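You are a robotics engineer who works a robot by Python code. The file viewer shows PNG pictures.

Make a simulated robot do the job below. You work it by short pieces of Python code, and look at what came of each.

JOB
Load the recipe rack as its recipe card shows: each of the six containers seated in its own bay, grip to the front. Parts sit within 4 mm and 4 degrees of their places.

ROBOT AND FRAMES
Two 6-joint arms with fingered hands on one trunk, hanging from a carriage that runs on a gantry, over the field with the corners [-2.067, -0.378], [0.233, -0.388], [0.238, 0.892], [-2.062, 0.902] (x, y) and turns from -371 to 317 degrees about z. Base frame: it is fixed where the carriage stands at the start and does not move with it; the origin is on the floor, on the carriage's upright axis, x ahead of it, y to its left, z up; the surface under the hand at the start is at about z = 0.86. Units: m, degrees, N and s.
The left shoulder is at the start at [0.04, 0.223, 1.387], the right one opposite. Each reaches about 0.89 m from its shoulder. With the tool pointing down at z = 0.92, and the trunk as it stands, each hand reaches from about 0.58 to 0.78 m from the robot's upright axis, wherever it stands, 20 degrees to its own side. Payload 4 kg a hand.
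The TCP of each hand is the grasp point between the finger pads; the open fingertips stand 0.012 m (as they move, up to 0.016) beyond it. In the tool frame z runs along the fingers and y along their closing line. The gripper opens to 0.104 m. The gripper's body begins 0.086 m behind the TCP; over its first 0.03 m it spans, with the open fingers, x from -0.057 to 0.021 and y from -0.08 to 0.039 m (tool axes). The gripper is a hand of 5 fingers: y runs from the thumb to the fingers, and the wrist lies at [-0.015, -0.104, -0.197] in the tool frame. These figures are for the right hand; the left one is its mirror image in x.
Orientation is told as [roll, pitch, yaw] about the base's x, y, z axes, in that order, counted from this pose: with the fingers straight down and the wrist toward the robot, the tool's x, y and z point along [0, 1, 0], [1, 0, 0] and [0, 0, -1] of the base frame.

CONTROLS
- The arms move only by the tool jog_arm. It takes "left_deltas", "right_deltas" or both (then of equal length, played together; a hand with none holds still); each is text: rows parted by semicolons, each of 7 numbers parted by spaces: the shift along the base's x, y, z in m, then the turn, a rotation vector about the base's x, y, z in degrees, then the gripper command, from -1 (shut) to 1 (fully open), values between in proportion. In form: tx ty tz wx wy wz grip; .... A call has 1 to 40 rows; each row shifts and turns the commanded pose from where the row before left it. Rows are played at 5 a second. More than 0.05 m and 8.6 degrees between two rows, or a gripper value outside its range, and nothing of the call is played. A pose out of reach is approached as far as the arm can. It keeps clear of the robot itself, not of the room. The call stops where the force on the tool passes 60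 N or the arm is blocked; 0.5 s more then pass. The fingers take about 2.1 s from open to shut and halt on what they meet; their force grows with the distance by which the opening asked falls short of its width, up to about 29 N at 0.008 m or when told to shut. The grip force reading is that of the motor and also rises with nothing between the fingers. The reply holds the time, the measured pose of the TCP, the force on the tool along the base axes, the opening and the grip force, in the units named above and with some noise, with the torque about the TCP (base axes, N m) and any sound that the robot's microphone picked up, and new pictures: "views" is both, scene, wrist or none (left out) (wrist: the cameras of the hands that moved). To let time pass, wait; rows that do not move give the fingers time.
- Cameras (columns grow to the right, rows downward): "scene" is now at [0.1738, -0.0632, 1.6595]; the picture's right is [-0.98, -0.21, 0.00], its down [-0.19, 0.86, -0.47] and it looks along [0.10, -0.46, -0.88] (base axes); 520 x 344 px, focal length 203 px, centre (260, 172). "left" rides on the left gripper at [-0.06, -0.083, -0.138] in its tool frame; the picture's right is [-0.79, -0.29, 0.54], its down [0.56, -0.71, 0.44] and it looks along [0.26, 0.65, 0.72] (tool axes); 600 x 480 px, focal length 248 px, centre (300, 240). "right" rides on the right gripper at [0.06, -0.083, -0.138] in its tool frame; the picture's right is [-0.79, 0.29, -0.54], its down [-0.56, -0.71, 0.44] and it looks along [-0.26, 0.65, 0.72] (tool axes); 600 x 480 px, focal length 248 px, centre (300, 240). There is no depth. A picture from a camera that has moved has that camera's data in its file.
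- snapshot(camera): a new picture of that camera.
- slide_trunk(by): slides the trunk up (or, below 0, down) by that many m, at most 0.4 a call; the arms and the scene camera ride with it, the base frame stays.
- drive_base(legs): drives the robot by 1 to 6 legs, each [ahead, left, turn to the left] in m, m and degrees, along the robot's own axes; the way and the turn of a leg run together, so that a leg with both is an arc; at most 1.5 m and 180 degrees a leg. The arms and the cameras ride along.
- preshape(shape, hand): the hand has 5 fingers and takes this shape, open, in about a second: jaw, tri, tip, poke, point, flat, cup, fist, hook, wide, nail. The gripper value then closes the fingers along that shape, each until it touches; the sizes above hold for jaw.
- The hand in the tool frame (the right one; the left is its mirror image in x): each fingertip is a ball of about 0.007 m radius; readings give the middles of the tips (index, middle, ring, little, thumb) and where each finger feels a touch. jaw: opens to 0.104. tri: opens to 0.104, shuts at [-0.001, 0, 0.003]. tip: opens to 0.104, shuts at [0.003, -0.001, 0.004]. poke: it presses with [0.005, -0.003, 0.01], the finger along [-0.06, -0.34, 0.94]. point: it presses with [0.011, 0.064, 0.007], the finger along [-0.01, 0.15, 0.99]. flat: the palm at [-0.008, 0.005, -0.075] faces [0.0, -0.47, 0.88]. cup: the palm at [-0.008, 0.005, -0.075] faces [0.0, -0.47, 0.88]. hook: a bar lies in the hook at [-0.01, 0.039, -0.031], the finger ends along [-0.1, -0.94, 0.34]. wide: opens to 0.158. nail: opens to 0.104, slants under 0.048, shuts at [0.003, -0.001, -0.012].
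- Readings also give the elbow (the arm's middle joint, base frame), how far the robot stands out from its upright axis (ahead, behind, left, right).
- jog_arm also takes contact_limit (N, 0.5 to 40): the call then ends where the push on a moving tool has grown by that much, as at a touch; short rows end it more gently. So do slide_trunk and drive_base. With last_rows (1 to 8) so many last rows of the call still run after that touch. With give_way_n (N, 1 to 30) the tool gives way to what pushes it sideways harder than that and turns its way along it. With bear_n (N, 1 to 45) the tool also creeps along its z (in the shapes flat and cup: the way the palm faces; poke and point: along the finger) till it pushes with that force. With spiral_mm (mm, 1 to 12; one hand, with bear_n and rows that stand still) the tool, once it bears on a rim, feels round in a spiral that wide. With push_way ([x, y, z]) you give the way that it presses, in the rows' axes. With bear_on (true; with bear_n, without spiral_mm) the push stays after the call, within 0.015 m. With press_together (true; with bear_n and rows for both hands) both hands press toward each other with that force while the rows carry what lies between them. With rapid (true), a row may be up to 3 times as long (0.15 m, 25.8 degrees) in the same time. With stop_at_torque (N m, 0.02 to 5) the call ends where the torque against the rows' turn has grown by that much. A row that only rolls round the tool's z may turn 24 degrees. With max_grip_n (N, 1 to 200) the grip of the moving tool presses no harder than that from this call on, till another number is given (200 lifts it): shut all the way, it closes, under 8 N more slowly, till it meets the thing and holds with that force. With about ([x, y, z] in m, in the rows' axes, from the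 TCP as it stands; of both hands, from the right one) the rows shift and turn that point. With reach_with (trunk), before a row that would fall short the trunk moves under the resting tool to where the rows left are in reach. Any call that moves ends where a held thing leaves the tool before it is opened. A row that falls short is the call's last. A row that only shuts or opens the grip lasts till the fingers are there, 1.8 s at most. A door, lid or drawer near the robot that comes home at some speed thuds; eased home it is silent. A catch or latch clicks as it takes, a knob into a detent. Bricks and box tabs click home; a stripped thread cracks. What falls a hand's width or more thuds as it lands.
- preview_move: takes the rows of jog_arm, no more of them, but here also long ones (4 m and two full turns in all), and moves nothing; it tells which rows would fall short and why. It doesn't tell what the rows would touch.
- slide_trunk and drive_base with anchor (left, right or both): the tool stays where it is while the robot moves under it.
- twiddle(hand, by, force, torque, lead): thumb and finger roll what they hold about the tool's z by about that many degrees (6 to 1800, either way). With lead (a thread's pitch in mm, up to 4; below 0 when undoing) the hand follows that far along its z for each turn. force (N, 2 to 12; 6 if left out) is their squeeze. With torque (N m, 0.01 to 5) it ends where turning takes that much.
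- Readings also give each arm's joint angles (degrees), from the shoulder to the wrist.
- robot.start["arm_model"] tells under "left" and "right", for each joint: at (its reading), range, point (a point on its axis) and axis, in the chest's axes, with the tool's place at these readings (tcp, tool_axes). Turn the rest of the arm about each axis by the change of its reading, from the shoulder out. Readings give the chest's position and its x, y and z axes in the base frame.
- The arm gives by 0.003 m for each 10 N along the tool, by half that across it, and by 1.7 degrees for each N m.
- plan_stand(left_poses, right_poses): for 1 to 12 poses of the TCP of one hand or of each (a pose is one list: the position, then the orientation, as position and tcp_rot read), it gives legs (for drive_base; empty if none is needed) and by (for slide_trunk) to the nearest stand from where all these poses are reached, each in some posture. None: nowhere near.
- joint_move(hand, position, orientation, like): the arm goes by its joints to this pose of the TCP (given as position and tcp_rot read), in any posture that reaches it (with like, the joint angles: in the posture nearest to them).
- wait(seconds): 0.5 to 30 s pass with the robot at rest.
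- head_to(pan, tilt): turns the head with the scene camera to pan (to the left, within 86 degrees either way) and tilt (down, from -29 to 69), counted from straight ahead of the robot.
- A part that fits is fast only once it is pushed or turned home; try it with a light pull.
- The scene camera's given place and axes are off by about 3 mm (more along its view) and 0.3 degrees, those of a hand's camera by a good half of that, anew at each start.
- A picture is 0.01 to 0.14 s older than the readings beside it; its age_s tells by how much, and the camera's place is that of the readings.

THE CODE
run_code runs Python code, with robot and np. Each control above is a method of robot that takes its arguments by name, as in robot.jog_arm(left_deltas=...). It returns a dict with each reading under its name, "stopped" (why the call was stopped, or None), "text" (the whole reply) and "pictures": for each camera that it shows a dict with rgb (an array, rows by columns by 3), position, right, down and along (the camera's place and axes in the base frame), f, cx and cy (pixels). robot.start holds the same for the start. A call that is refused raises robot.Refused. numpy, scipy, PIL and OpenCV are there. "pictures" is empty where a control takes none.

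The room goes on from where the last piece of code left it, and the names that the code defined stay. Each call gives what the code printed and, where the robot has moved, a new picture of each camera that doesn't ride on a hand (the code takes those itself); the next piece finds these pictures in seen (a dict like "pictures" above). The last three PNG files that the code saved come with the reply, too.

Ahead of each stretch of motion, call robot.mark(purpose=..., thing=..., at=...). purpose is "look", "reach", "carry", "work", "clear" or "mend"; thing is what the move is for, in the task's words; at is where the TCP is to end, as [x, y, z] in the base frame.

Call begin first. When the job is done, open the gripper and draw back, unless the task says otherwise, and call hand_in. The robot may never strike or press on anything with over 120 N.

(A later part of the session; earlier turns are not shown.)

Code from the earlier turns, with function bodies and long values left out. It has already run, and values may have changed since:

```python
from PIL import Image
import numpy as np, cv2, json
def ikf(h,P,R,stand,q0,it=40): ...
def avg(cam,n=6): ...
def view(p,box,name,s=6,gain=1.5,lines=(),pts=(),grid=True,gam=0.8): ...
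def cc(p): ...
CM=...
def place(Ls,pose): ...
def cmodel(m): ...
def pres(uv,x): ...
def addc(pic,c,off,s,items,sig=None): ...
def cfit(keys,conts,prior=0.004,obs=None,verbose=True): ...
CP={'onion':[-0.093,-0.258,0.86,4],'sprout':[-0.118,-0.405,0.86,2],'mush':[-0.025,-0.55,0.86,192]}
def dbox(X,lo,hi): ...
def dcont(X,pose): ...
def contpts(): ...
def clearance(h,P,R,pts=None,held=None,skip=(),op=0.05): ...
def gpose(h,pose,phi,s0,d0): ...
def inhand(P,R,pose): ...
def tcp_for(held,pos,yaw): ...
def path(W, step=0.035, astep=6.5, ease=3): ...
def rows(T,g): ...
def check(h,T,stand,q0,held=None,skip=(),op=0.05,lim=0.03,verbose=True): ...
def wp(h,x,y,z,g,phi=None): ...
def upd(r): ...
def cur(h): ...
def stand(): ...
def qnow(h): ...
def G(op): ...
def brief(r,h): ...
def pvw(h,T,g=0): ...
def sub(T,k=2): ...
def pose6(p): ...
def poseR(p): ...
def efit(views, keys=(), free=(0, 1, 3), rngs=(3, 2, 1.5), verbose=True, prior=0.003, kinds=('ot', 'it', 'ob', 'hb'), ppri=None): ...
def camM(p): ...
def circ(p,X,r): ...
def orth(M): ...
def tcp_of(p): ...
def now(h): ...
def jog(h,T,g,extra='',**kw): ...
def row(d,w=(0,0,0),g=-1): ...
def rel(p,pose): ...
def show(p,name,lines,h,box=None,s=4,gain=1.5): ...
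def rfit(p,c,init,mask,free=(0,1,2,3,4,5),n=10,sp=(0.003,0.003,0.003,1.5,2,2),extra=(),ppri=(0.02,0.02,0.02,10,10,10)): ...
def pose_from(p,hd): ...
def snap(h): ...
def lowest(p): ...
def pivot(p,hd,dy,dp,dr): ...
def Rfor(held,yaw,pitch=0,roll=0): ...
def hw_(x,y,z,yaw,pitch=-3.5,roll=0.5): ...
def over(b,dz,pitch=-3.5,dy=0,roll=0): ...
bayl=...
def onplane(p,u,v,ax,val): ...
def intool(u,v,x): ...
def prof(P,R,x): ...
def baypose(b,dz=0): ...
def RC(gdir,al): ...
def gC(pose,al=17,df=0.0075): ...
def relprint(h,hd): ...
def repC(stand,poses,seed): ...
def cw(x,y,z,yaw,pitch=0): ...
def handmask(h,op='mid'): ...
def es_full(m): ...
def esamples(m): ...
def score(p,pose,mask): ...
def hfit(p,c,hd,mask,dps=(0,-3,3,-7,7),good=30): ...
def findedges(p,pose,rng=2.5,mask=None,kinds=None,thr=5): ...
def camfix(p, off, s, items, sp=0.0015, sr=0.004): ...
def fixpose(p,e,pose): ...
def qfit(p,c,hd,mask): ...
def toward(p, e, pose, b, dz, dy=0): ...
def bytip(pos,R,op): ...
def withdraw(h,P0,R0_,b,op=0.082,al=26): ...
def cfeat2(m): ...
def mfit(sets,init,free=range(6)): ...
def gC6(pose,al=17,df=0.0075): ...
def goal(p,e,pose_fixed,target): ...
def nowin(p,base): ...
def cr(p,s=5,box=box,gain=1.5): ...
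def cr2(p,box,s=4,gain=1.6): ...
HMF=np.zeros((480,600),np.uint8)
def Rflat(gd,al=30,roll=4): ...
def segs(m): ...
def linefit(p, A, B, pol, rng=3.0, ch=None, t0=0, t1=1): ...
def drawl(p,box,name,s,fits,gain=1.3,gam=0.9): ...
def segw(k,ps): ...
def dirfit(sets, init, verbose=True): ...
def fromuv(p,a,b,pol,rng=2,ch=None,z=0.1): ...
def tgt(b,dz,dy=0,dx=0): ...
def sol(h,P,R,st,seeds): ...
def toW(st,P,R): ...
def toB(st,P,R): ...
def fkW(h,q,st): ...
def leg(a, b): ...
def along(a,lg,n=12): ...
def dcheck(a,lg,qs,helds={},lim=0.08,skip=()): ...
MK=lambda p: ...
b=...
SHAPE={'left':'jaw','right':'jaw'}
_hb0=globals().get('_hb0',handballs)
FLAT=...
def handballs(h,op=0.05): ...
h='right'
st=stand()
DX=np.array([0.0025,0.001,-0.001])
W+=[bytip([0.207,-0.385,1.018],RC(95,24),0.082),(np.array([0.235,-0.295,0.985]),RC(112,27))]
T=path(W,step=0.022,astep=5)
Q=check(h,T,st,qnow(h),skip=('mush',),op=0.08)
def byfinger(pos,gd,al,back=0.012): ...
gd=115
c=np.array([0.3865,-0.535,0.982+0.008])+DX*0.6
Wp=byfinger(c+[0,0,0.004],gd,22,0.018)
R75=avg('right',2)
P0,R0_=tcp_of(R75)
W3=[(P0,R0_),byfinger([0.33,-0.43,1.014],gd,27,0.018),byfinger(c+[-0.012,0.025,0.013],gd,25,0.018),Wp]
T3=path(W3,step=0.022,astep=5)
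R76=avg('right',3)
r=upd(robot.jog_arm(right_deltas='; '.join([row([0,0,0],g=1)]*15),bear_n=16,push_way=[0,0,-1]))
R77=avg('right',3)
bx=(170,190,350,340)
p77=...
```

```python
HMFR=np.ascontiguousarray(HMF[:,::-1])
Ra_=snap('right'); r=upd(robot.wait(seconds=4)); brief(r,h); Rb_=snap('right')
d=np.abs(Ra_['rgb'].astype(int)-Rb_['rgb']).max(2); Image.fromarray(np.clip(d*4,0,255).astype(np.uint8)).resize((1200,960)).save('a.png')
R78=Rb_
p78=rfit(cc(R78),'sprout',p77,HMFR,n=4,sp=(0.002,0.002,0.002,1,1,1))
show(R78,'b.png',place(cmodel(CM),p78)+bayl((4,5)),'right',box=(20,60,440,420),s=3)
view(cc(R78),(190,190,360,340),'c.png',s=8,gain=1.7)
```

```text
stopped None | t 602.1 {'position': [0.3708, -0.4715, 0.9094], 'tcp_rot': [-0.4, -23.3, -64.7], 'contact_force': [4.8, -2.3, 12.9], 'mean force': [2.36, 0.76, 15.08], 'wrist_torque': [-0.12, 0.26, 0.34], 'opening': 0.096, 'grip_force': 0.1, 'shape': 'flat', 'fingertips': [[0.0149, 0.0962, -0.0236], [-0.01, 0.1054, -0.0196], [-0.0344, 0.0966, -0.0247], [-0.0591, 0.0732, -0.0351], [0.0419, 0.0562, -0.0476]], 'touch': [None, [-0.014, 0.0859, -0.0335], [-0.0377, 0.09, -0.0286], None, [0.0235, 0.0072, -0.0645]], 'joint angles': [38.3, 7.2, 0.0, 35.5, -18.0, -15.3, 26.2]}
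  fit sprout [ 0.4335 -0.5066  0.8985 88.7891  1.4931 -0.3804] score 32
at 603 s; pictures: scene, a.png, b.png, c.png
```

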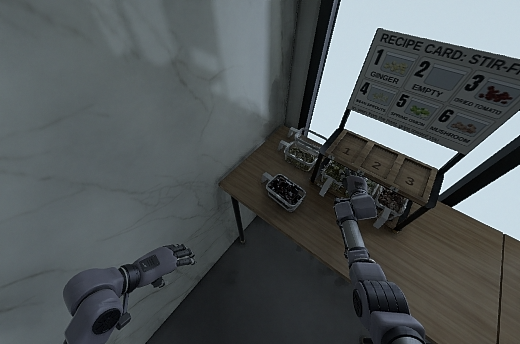

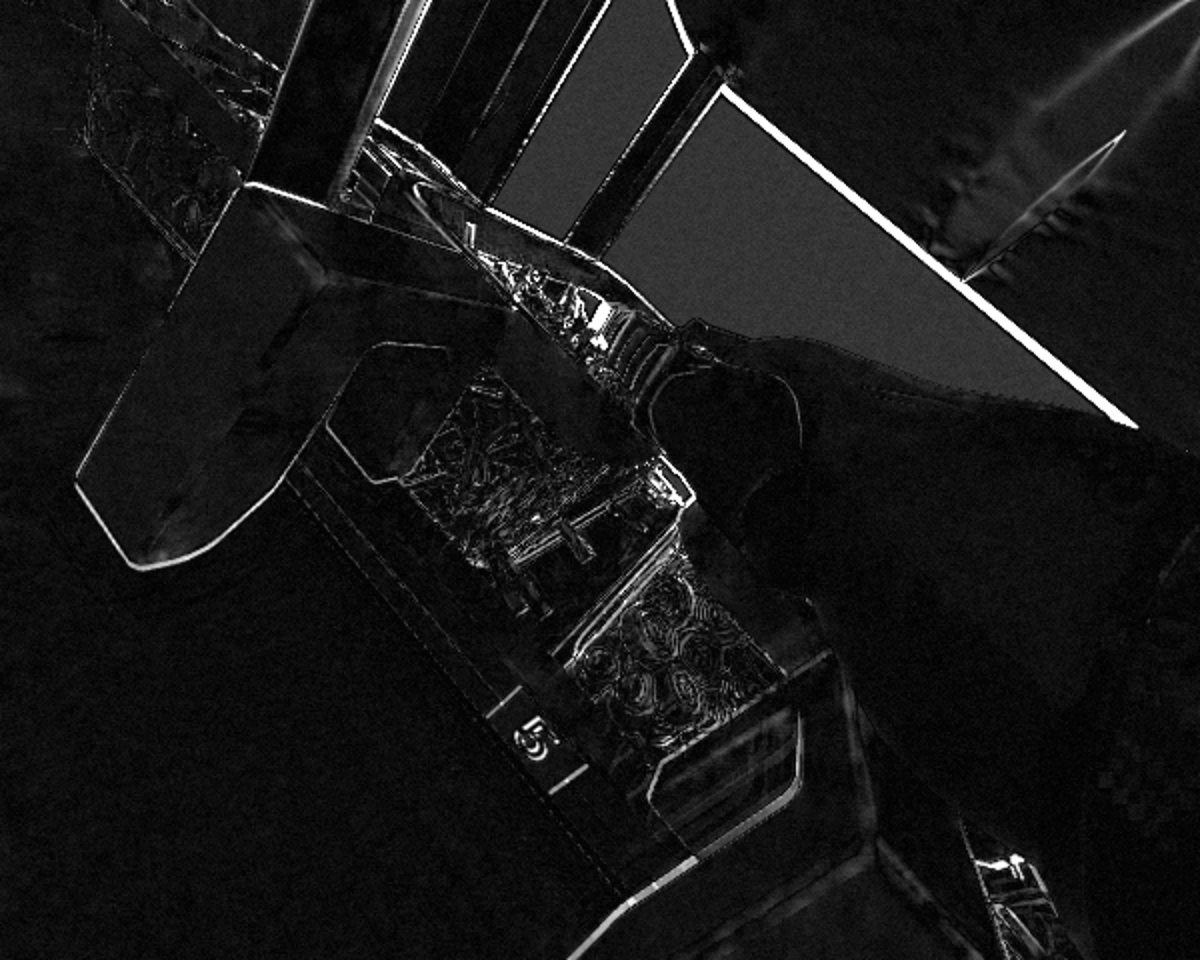

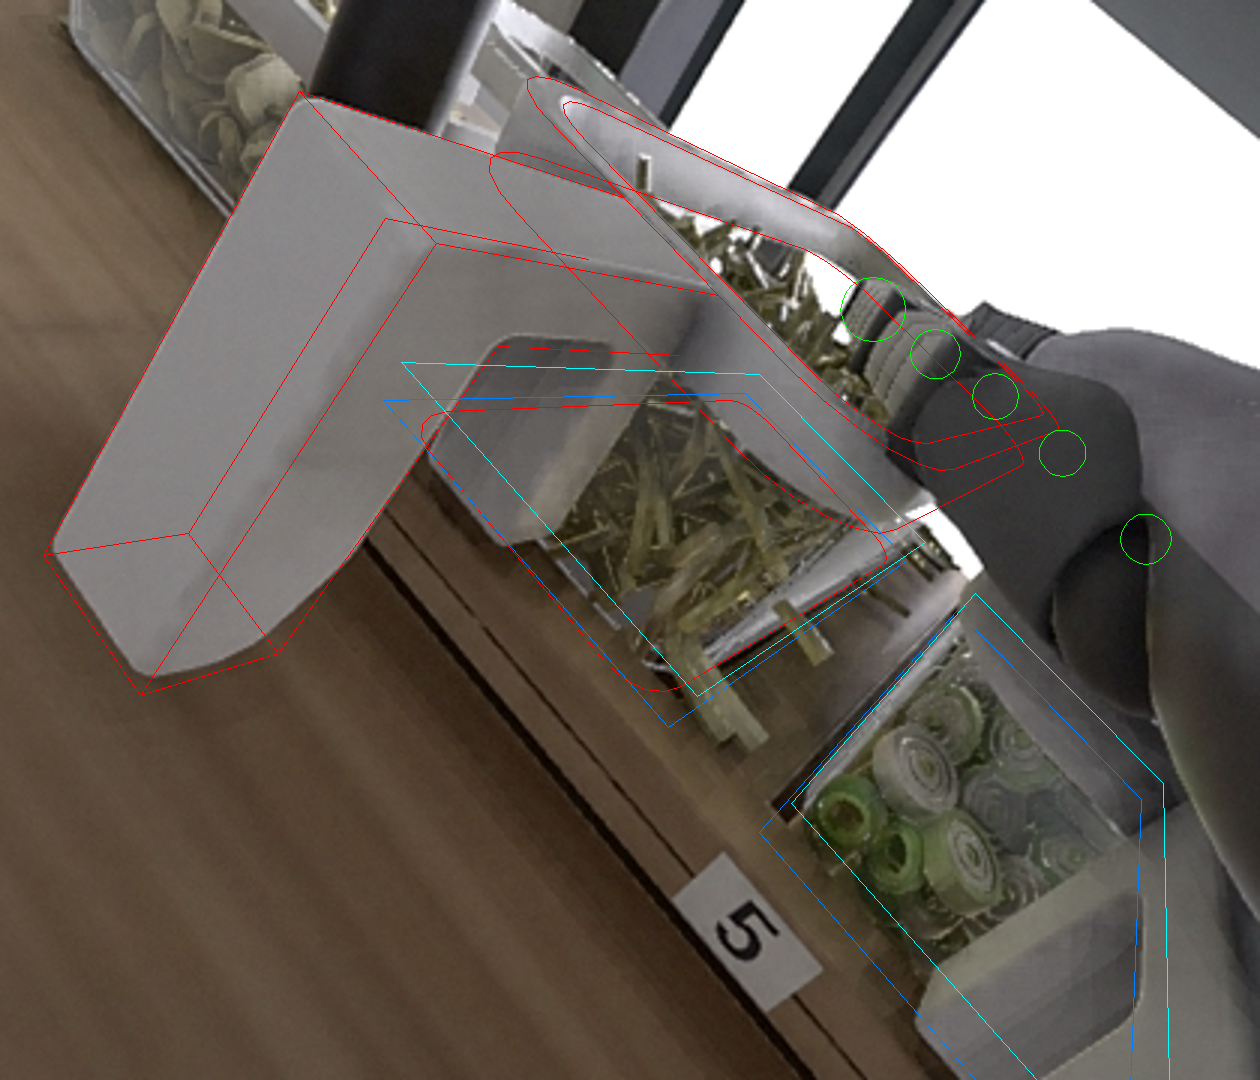

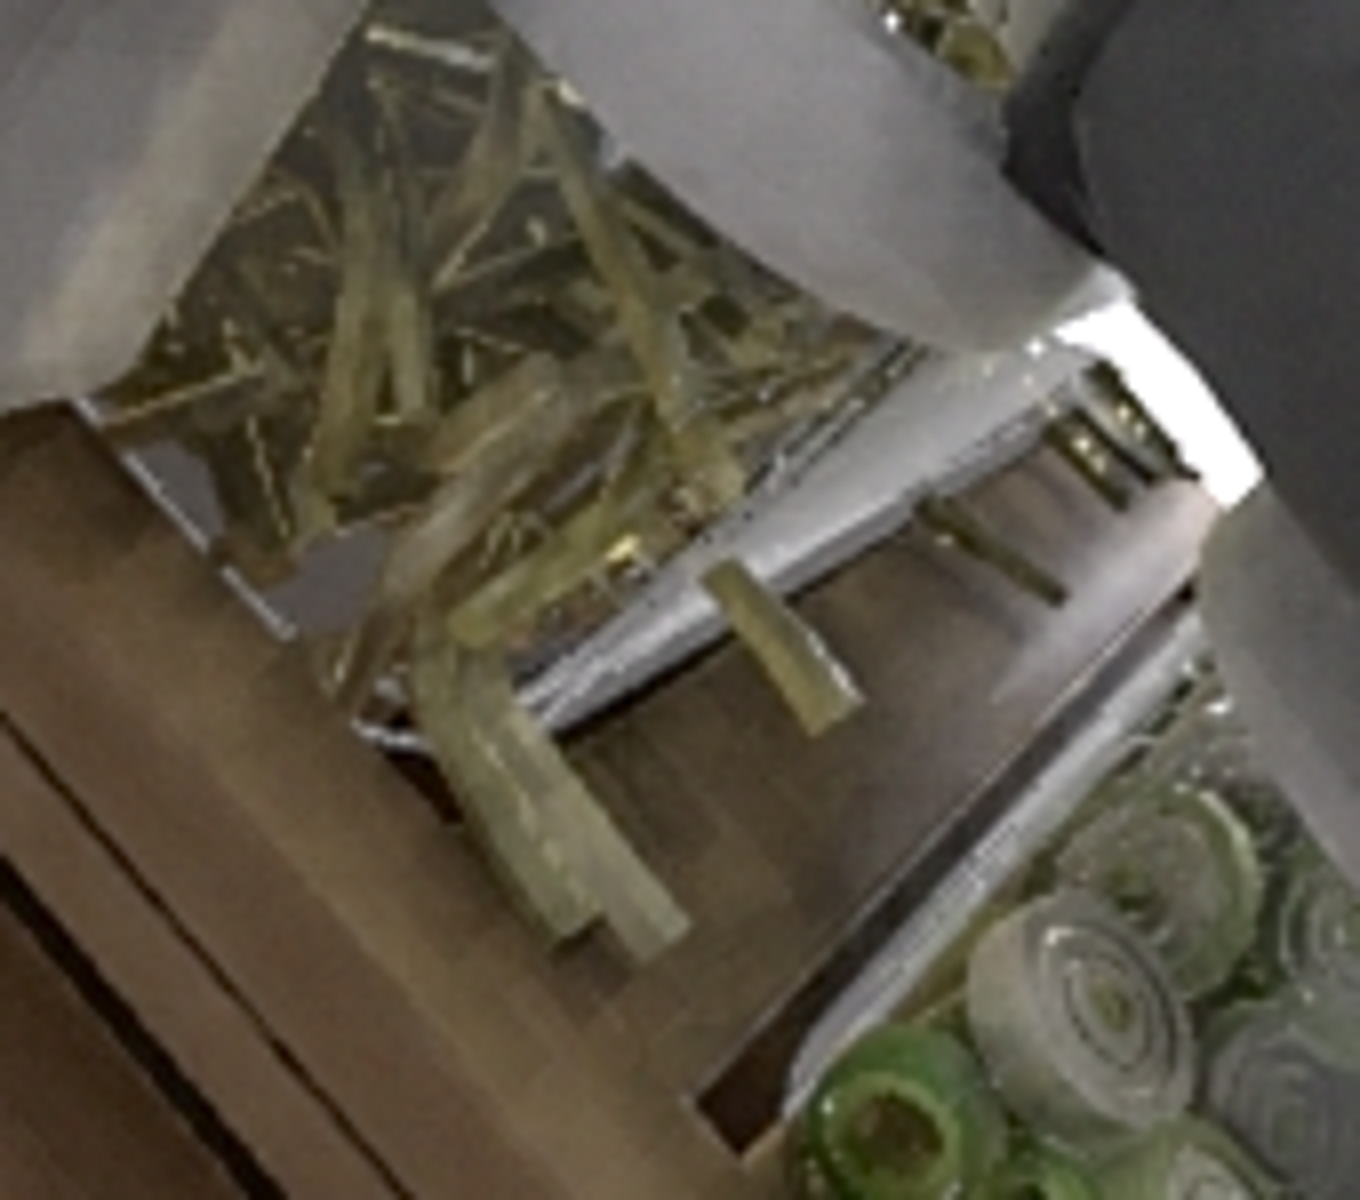

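```python
r=upd(robot.jog_arm(right_deltas='; '.join([row([0,0,0],g=1)]*15),bear_n=23,push_way=[0,0,-1])); brief(r,h)
R79=snap('right'); p79=rfit(cc(R79),'sprout',p78,HMFR,n=3,sp=(0.001,0.001,0.001,.7,.7,.7))
robot.mark(purpose='clear',thing='bean sprouts container',at=[0.36,-0.45,0.935])
rs=[row([0,0,0.002],g=1)]*5+[row([0,0,0.003],g=1)]*2+[row([0,0,0.005],g=1)]*3+[row([0,0,0.003],g=1)]
r=upd(robot.jog_arm(right_deltas='; '.join(rs))); brief(r,h)
R80=snap('right'); R81=avg('right',3)
p81=rfit(cc(R81),'sprout',p78,HMFR,n=5,sp=(0.002,0.002,0.002,1,1,1.5))
Image.fromarray(np.concatenate([cr2(p,bx,5,1.6) for p in (R76,R81)],1)).save('a.png')
show(R81,'b.png',place(cmodel(CM),p81),'right',box=(20,60,440,420),s=3)
view(cc(R79),(190,190,360,340),'c.png',s=7,gain=1.7)
```

```text
stopped None | t 610.8 {'position': [0.3742, -0.4715, 0.9082], 'tcp_rot': [0.3, -23.6, -65.0], 'contact_force': [1.5, 3.1, 24.2], 'mean force': [1.6, 2.16, 22.61], 'wrist_torque': [-0.04, -0.17, 0.13], 'opening': 0.096, 'grip_force': 0.0, 'shape': 'flat', 'fingertips': [[0.0149, 0.0962, -0.0236], [-0.0093, 0.1069, -0.0214], [-0.0349, 0.0992, -0.0246], [-0.0606, 0.0755, -0.0374], [0.0358, 0.0574, -0.0469]], 'touch': [None, None, [-0.036, 0.0833, -0.0327], None, [0.0253, 0.0052, -0.0663]], 'joint angles': [39.0, 7.3, 0.0, 33.8, -17.9, -13.9, 26.7], "joints allow a turn about the tool's z of": [0.0, 0.0]}
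["right joints allow a turn about the tool's z of: [0.0, 0.0]"]
  fit sprout [ 0.4344 -0.5072  0.8962 88.5927  0.1839  0.0895] score 33
stopped None | t 614.4 {'position': [0.3664, -0.4644, 0.9272], 'tcp_rot': [-0.2, -22.0, -65.1], 'contact_force': [-0.9, -0.3, 0.3], 'wrist_torque': [-0.04, 0.0, 0.01], 'opening': 0.096, 'grip_force': 0.1, 'shape': 'flat', 'fingertips': [[0.0149, 0.0962, -0.0236], [-0.0101, 0.1075, -0.0186], [-0.0344, 0.095, -0.0222], [-0.0606, 0.0755, -0.0374], [0.0399, 0.0573, -0.0469]], 'joint angles': [35.7, 7.6, 0.0, 45.6, -11.3, -23.8, 20.1], "joints allow a turn about the tool's z of": [0.0, 0.0]}
["right joints allow a turn about the tool's z of: [0.0, 0.0]"]
  fit sprout [ 0.433  -0.5079  0.8992 88.2758  2.3454 -0.1418] score 35
at 617 s; pictures: scene, a.png, b.png, c.png
```

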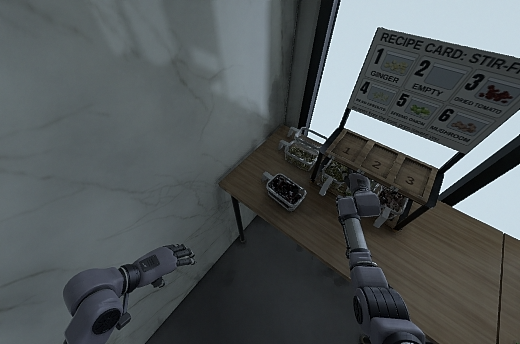

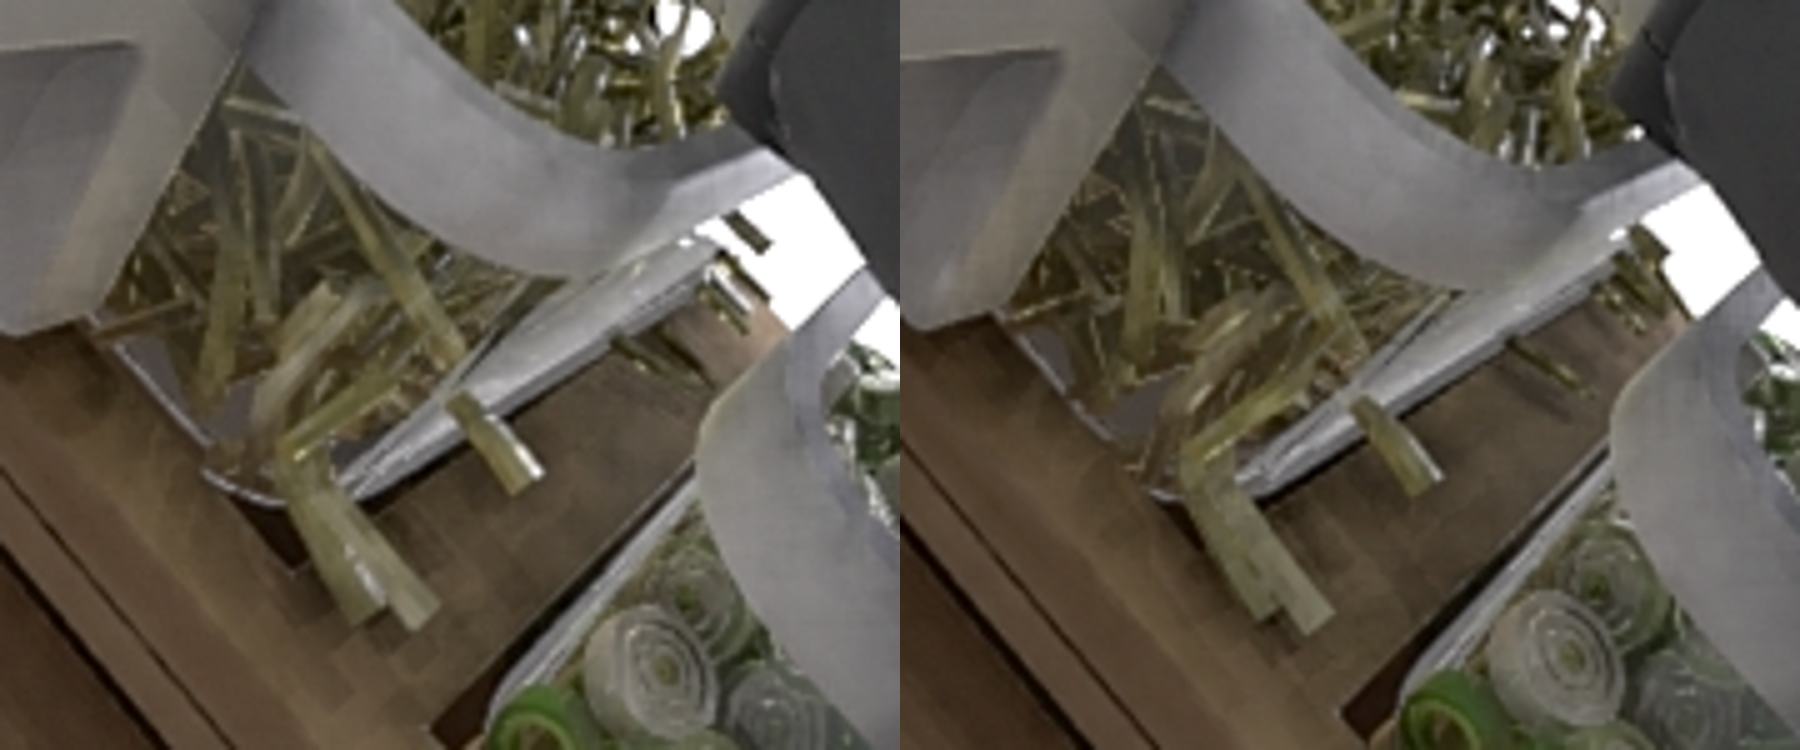

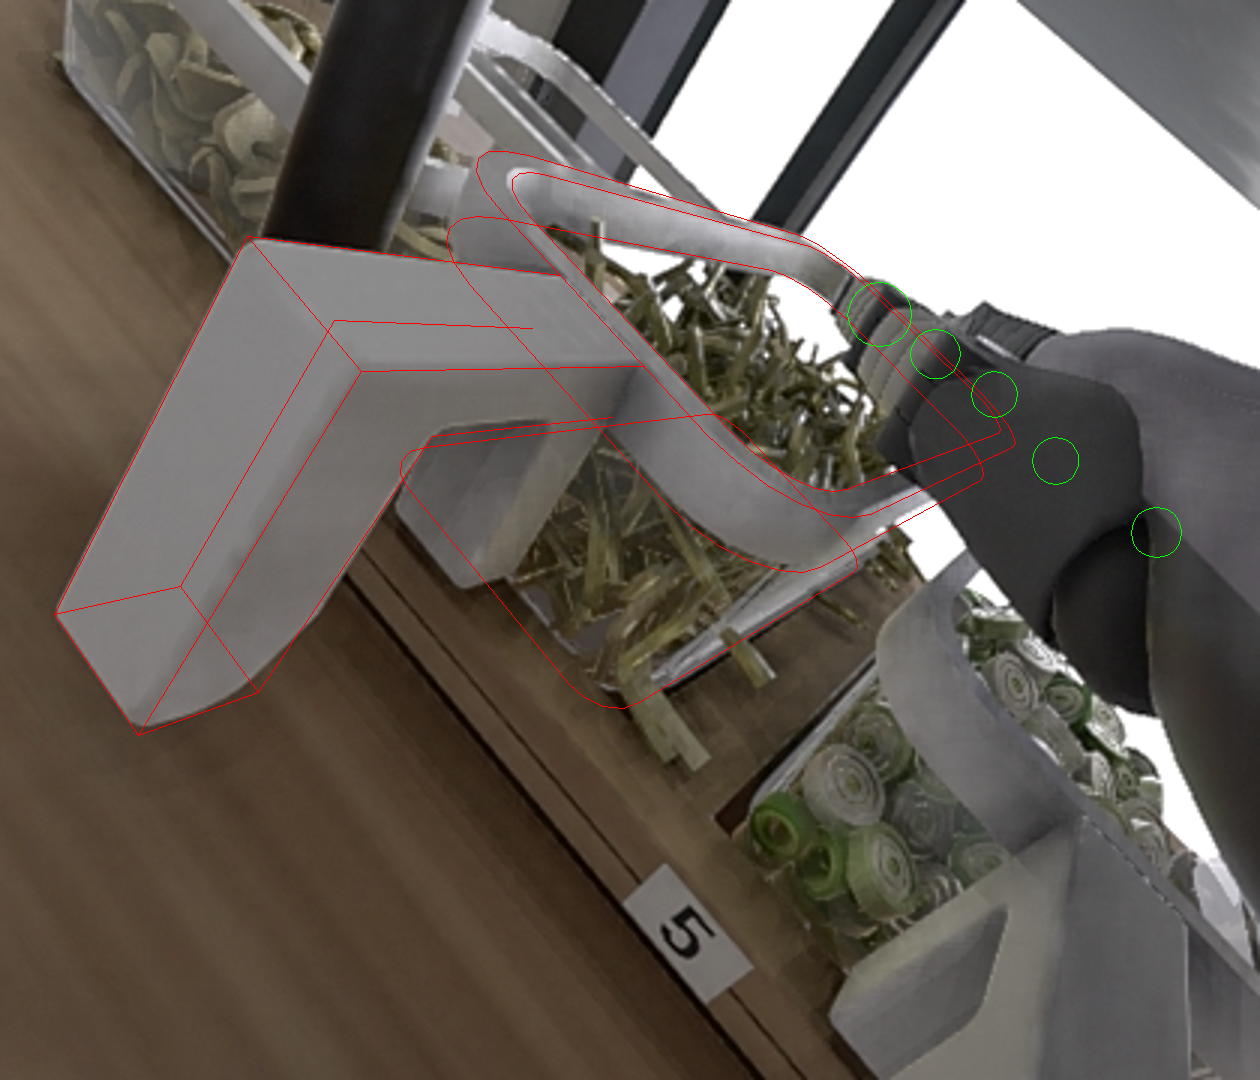

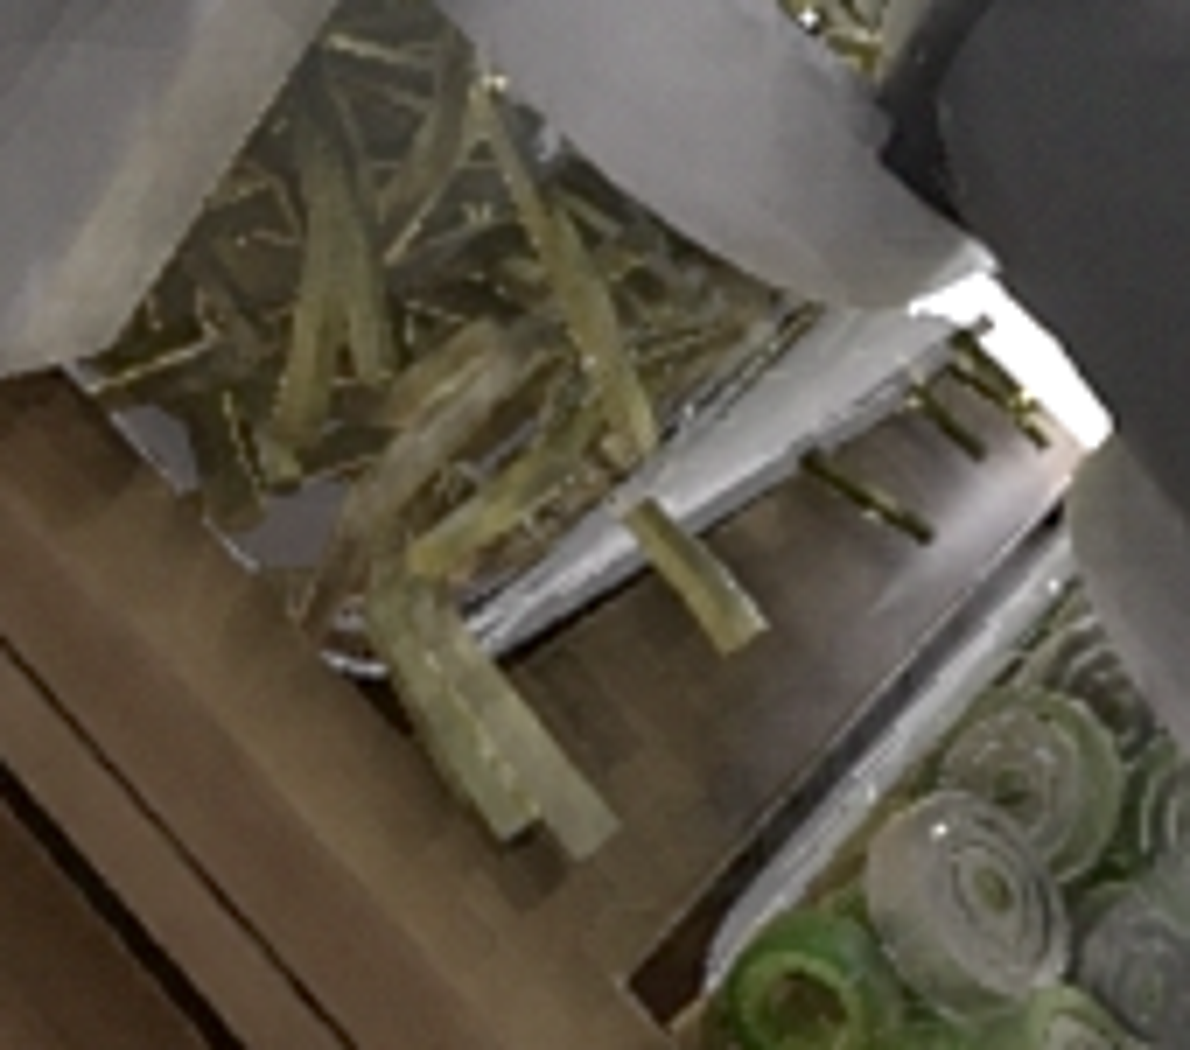

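```python
robot.mark(purpose='mend',thing='bean sprouts container, press its back home in bay 4',at=[0.366,-0.47,0.91])
rs=[row([-0.002,0,-0.002],g=1)]*2+[row([0,0,0],g=1)]*28
r=upd(robot.jog_arm(right_deltas='; '.join(rs),bear_n=23,push_way=[0,0,-1])); brief(r,h)
R82=snap('right'); p82=rfit(cc(R82),'sprout',p79,HMFR,n=3,sp=(0.001,0.001,0.001,.7,.7,.7))
r=upd(robot.wait(seconds=10)); brief(r,h)
R83=snap('right'); p83=rfit(cc(R83),'sprout',p79,HMFR,n=3,sp=(0.001,0.001,0.001,.7,.7,.7))
Image.fromarray(np.concatenate([cr2(p,(230,200,360,330),7,1.6) for p in (R82,R83)],1)).save('a.png')
show(R83,'b.png',place(cmodel(CM),p83),'right',box=(20,60,440,420),s=3)
```

```text
stopped None | t 623.9 {'position': [0.366, -0.4719, 0.9094], 'tcp_rot': [-0.9, -25.4, -64.1], 'contact_force': [-2.0, 1.1, 23.1], 'mean force': [-0.62, 2.65, 21.36], 'wrist_torque': [-1.21, -0.33, 0.39], 'opening': 0.096, 'grip_force': 0.1, 'shape': 'flat', 'fingertips': [[0.0149, 0.0962, -0.0236], [-0.0095, 0.1073, -0.0198], [-0.034, 0.0983, -0.0247], [-0.0606, 0.0755, -0.0374], [0.0399, 0.0573, -0.0469]], 'touch': [None, [-0.0106, 0.0914, -0.0261], [-0.0362, 0.0956, -0.0211], None, [0.029, 0.0084, -0.0656]], 'joint angles': [37.0, 7.8, 0.0, 36.0, -20.2, -12.5, 28.3], "joints allow a turn about the tool's z of": [0.0, 0.0]}
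["right joints allow a turn about the tool's z of: [0.0, 0.0]"]
  fit sprout [ 0.4349 -0.5086  0.898  89.0281  1.4185  0.4491] score 34
stopped None | t 635.8 {'position': [0.3688, -0.4742, 0.9097], 'tcp_rot': [-0.1, -24.7, -63.5], 'contact_force': [-1.4, 4.7, 25.7], 'mean force': [0.39, 3.02, 24.75], 'wrist_torque': [-0.52, -0.3, 0.73], 'opening': 0.096, 'grip_force': 0.0, 'shape': 'flat', 'fingertips': [[0.0149, 0.0962, -0.0236], [-0.01, 0.1072, -0.0205], [-0.0353, 0.0968, -0.0229], [-0.0606, 0.0755, -0.0374], [0.0343, 0.0574, -0.0471]], 'touch': [None, [-0.0132, 0.0883, -0.0289], [-0.0384, 0.09, -0.0268], None, [0.0262, 0.0063, -0.065]], 'joint angles': [38.3, 7.8, 0.0, 35.1, -14.2, -13.1, 22.4]}
  fit sprout [ 0.4358 -0.5081  0.897  89.4979  0.4437  0.3504] score 34
at 637 s; pictures: scene, a.png, b.png
```

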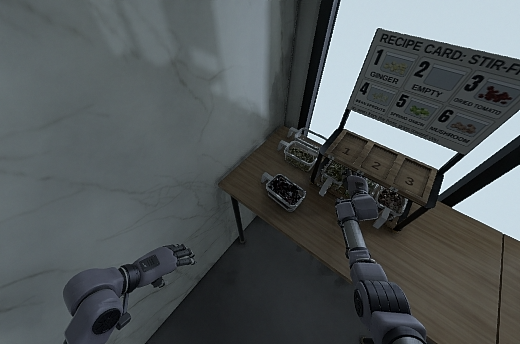

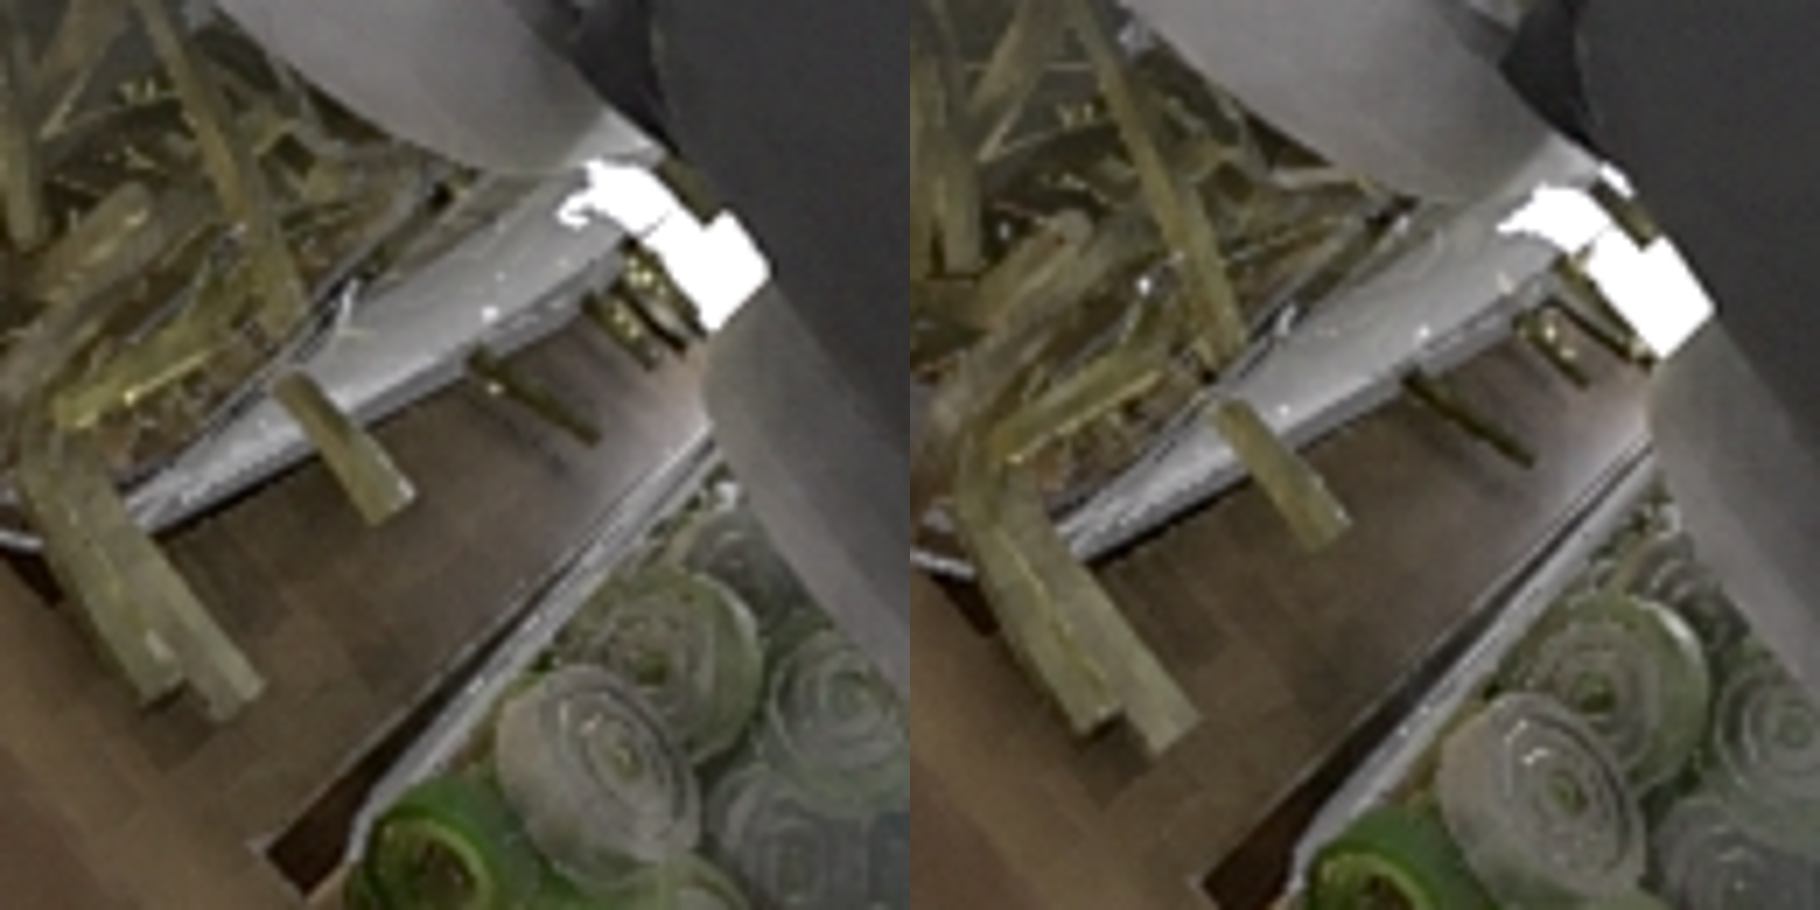

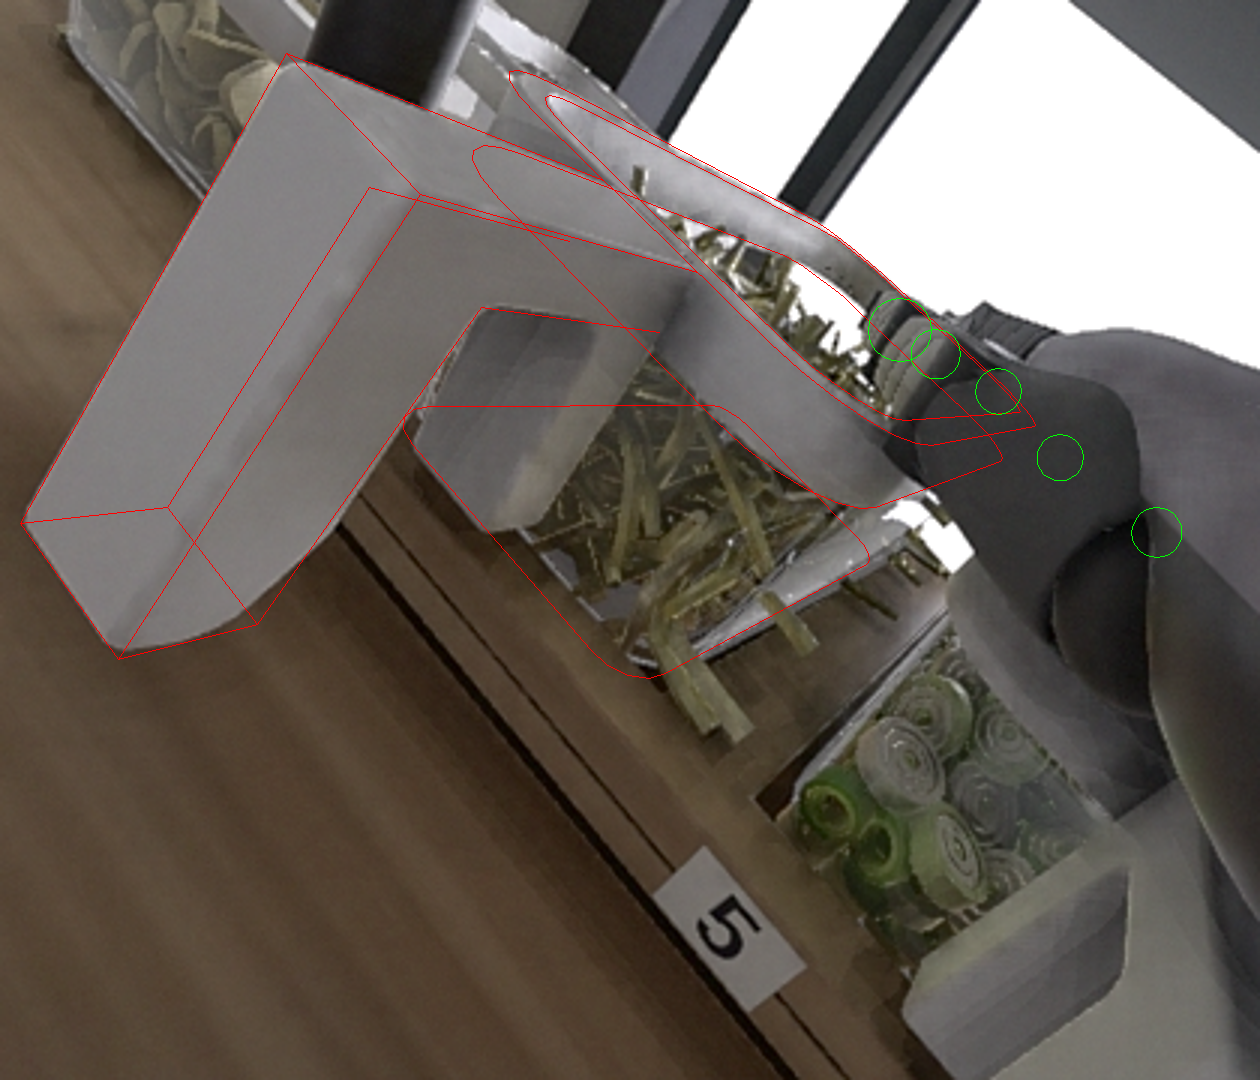

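```python
ims=[]
for i in range(2):
    r=upd(robot.wait(seconds=8)); print(r['t'],r['right_mean force'],r['right_wrist_torque'],r['right_position'],r['right_tcp_rot'],r.get('right_touch'))
    p=snap('right'); ims.append(cr2(p,(275,210,345,280),13,1.7)); pp_=rfit(cc(p),'sprout',p83,HMFR,n=2,sp=(0.001,0.001,0.001,.7,.7,.7))
R84=p
Image.fromarray(np.concatenate(ims,1)).save('a.png')
```

```text
649.1 [-0.49, 1.84, 26.31] [-0.17, -0.21, 0.68] [0.3714, -0.4732, 0.9092] [0.1, -24.0, -63.9] [None, [-0.014, 0.0898, -0.0309], [-0.0386, 0.0887, -0.0291], None, [0.0268, 0.007, -0.0651]]
  fit sprout [ 0.4364 -0.5085  0.8971 89.5649  0.6814  0.5166] score 31
658.5 [-0.45, -0.02, 25.9] [-0.19, -0.17, 0.67] [0.3704, -0.4738, 0.9092] [-0.2, -24.2, -63.8] [None, [-0.013, 0.088, -0.0299], [-0.0367, 0.0897, -0.0292], None, [0.0258, 0.0074, -0.0657]]
  fit sprout [ 0.4374 -0.508   0.8963 89.8702  0.1261  0.2584] score 32
at 659 s; pictures: scene, a.png
```

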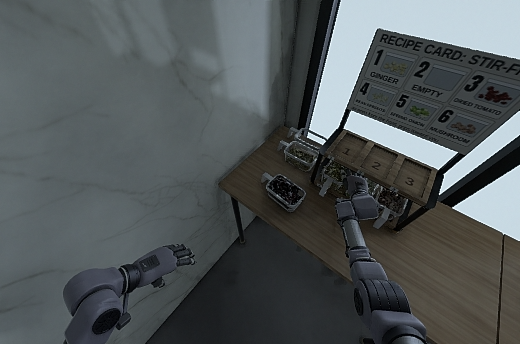

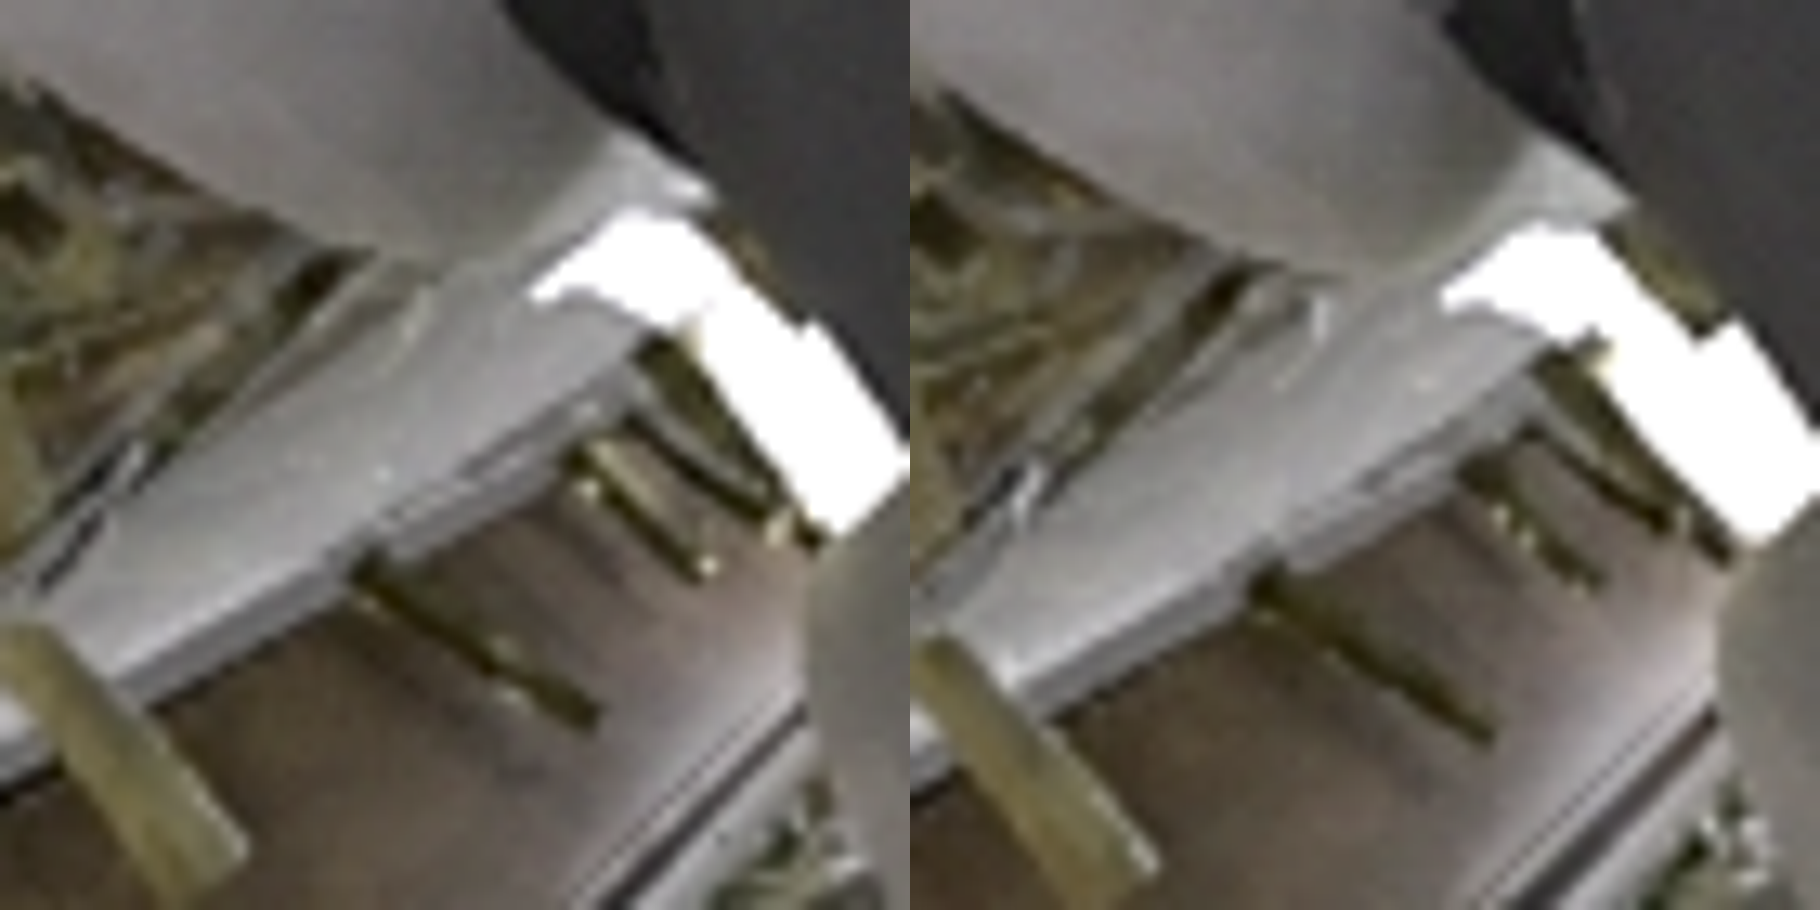

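```python
robot.mark(purpose='clear',thing='bean sprouts container',at=[0.362,-0.46,0.935])
rs=[row([0,0,0.002],g=1)]*6+[row([0,0,0.003],g=1)]*2+[row([0,0,0.005],g=1)]*3+[row([0,0,0.003],g=1)]
r=upd(robot.jog_arm(right_deltas='; '.join(rs))); brief(r,h)
R85=avg('right',3)
p85=rfit(cc(R85),'sprout',p83,HMFR,n=5,sp=(0.002,0.002,0.002,1,1,1))
Image.fromarray(np.concatenate([cr2(p,bx,5,1.6) for p in (R81,R85)],1)).save('a.png')
show(R85,'b.png',place(cmodel(CM),p85)+bayl((4,5)),'right',box=(20,60,440,420),s=3)
```

```text
stopped None | t 662.9 {'position': [0.3643, -0.4645, 0.9283], 'tcp_rot': [-0.4, -22.0, -64.7], 'contact_force': [1.6, -0.5, -0.3], 'wrist_torque': [0.0, 0.08, 0.17], 'opening': 0.096, 'grip_force': 0.1, 'shape': 'flat', 'fingertips': [[0.0149, 0.0962, -0.0236], [-0.0098, 0.1065, -0.0186], [-0.0346, 0.0926, -0.0191], [-0.0606, 0.0755, -0.0374], [0.0407, 0.0572, -0.0463]], 'touch': [None, None, [-0.0395, 0.0897, -0.0187], None, None], 'joint angles': [35.3, 7.9, 0.0, 46.6, -9.9, -24.4, 18.5], "joints allow a turn about the tool's z of": [0.0, 0.0]}
["right joints allow a turn about the tool's z of: [0.0, 0.0]"]
  fit sprout [ 0.434  -0.507   0.8995 88.5945  1.951   0.1816] score 36
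at 665 s; pictures: scene, a.png, b.png
```

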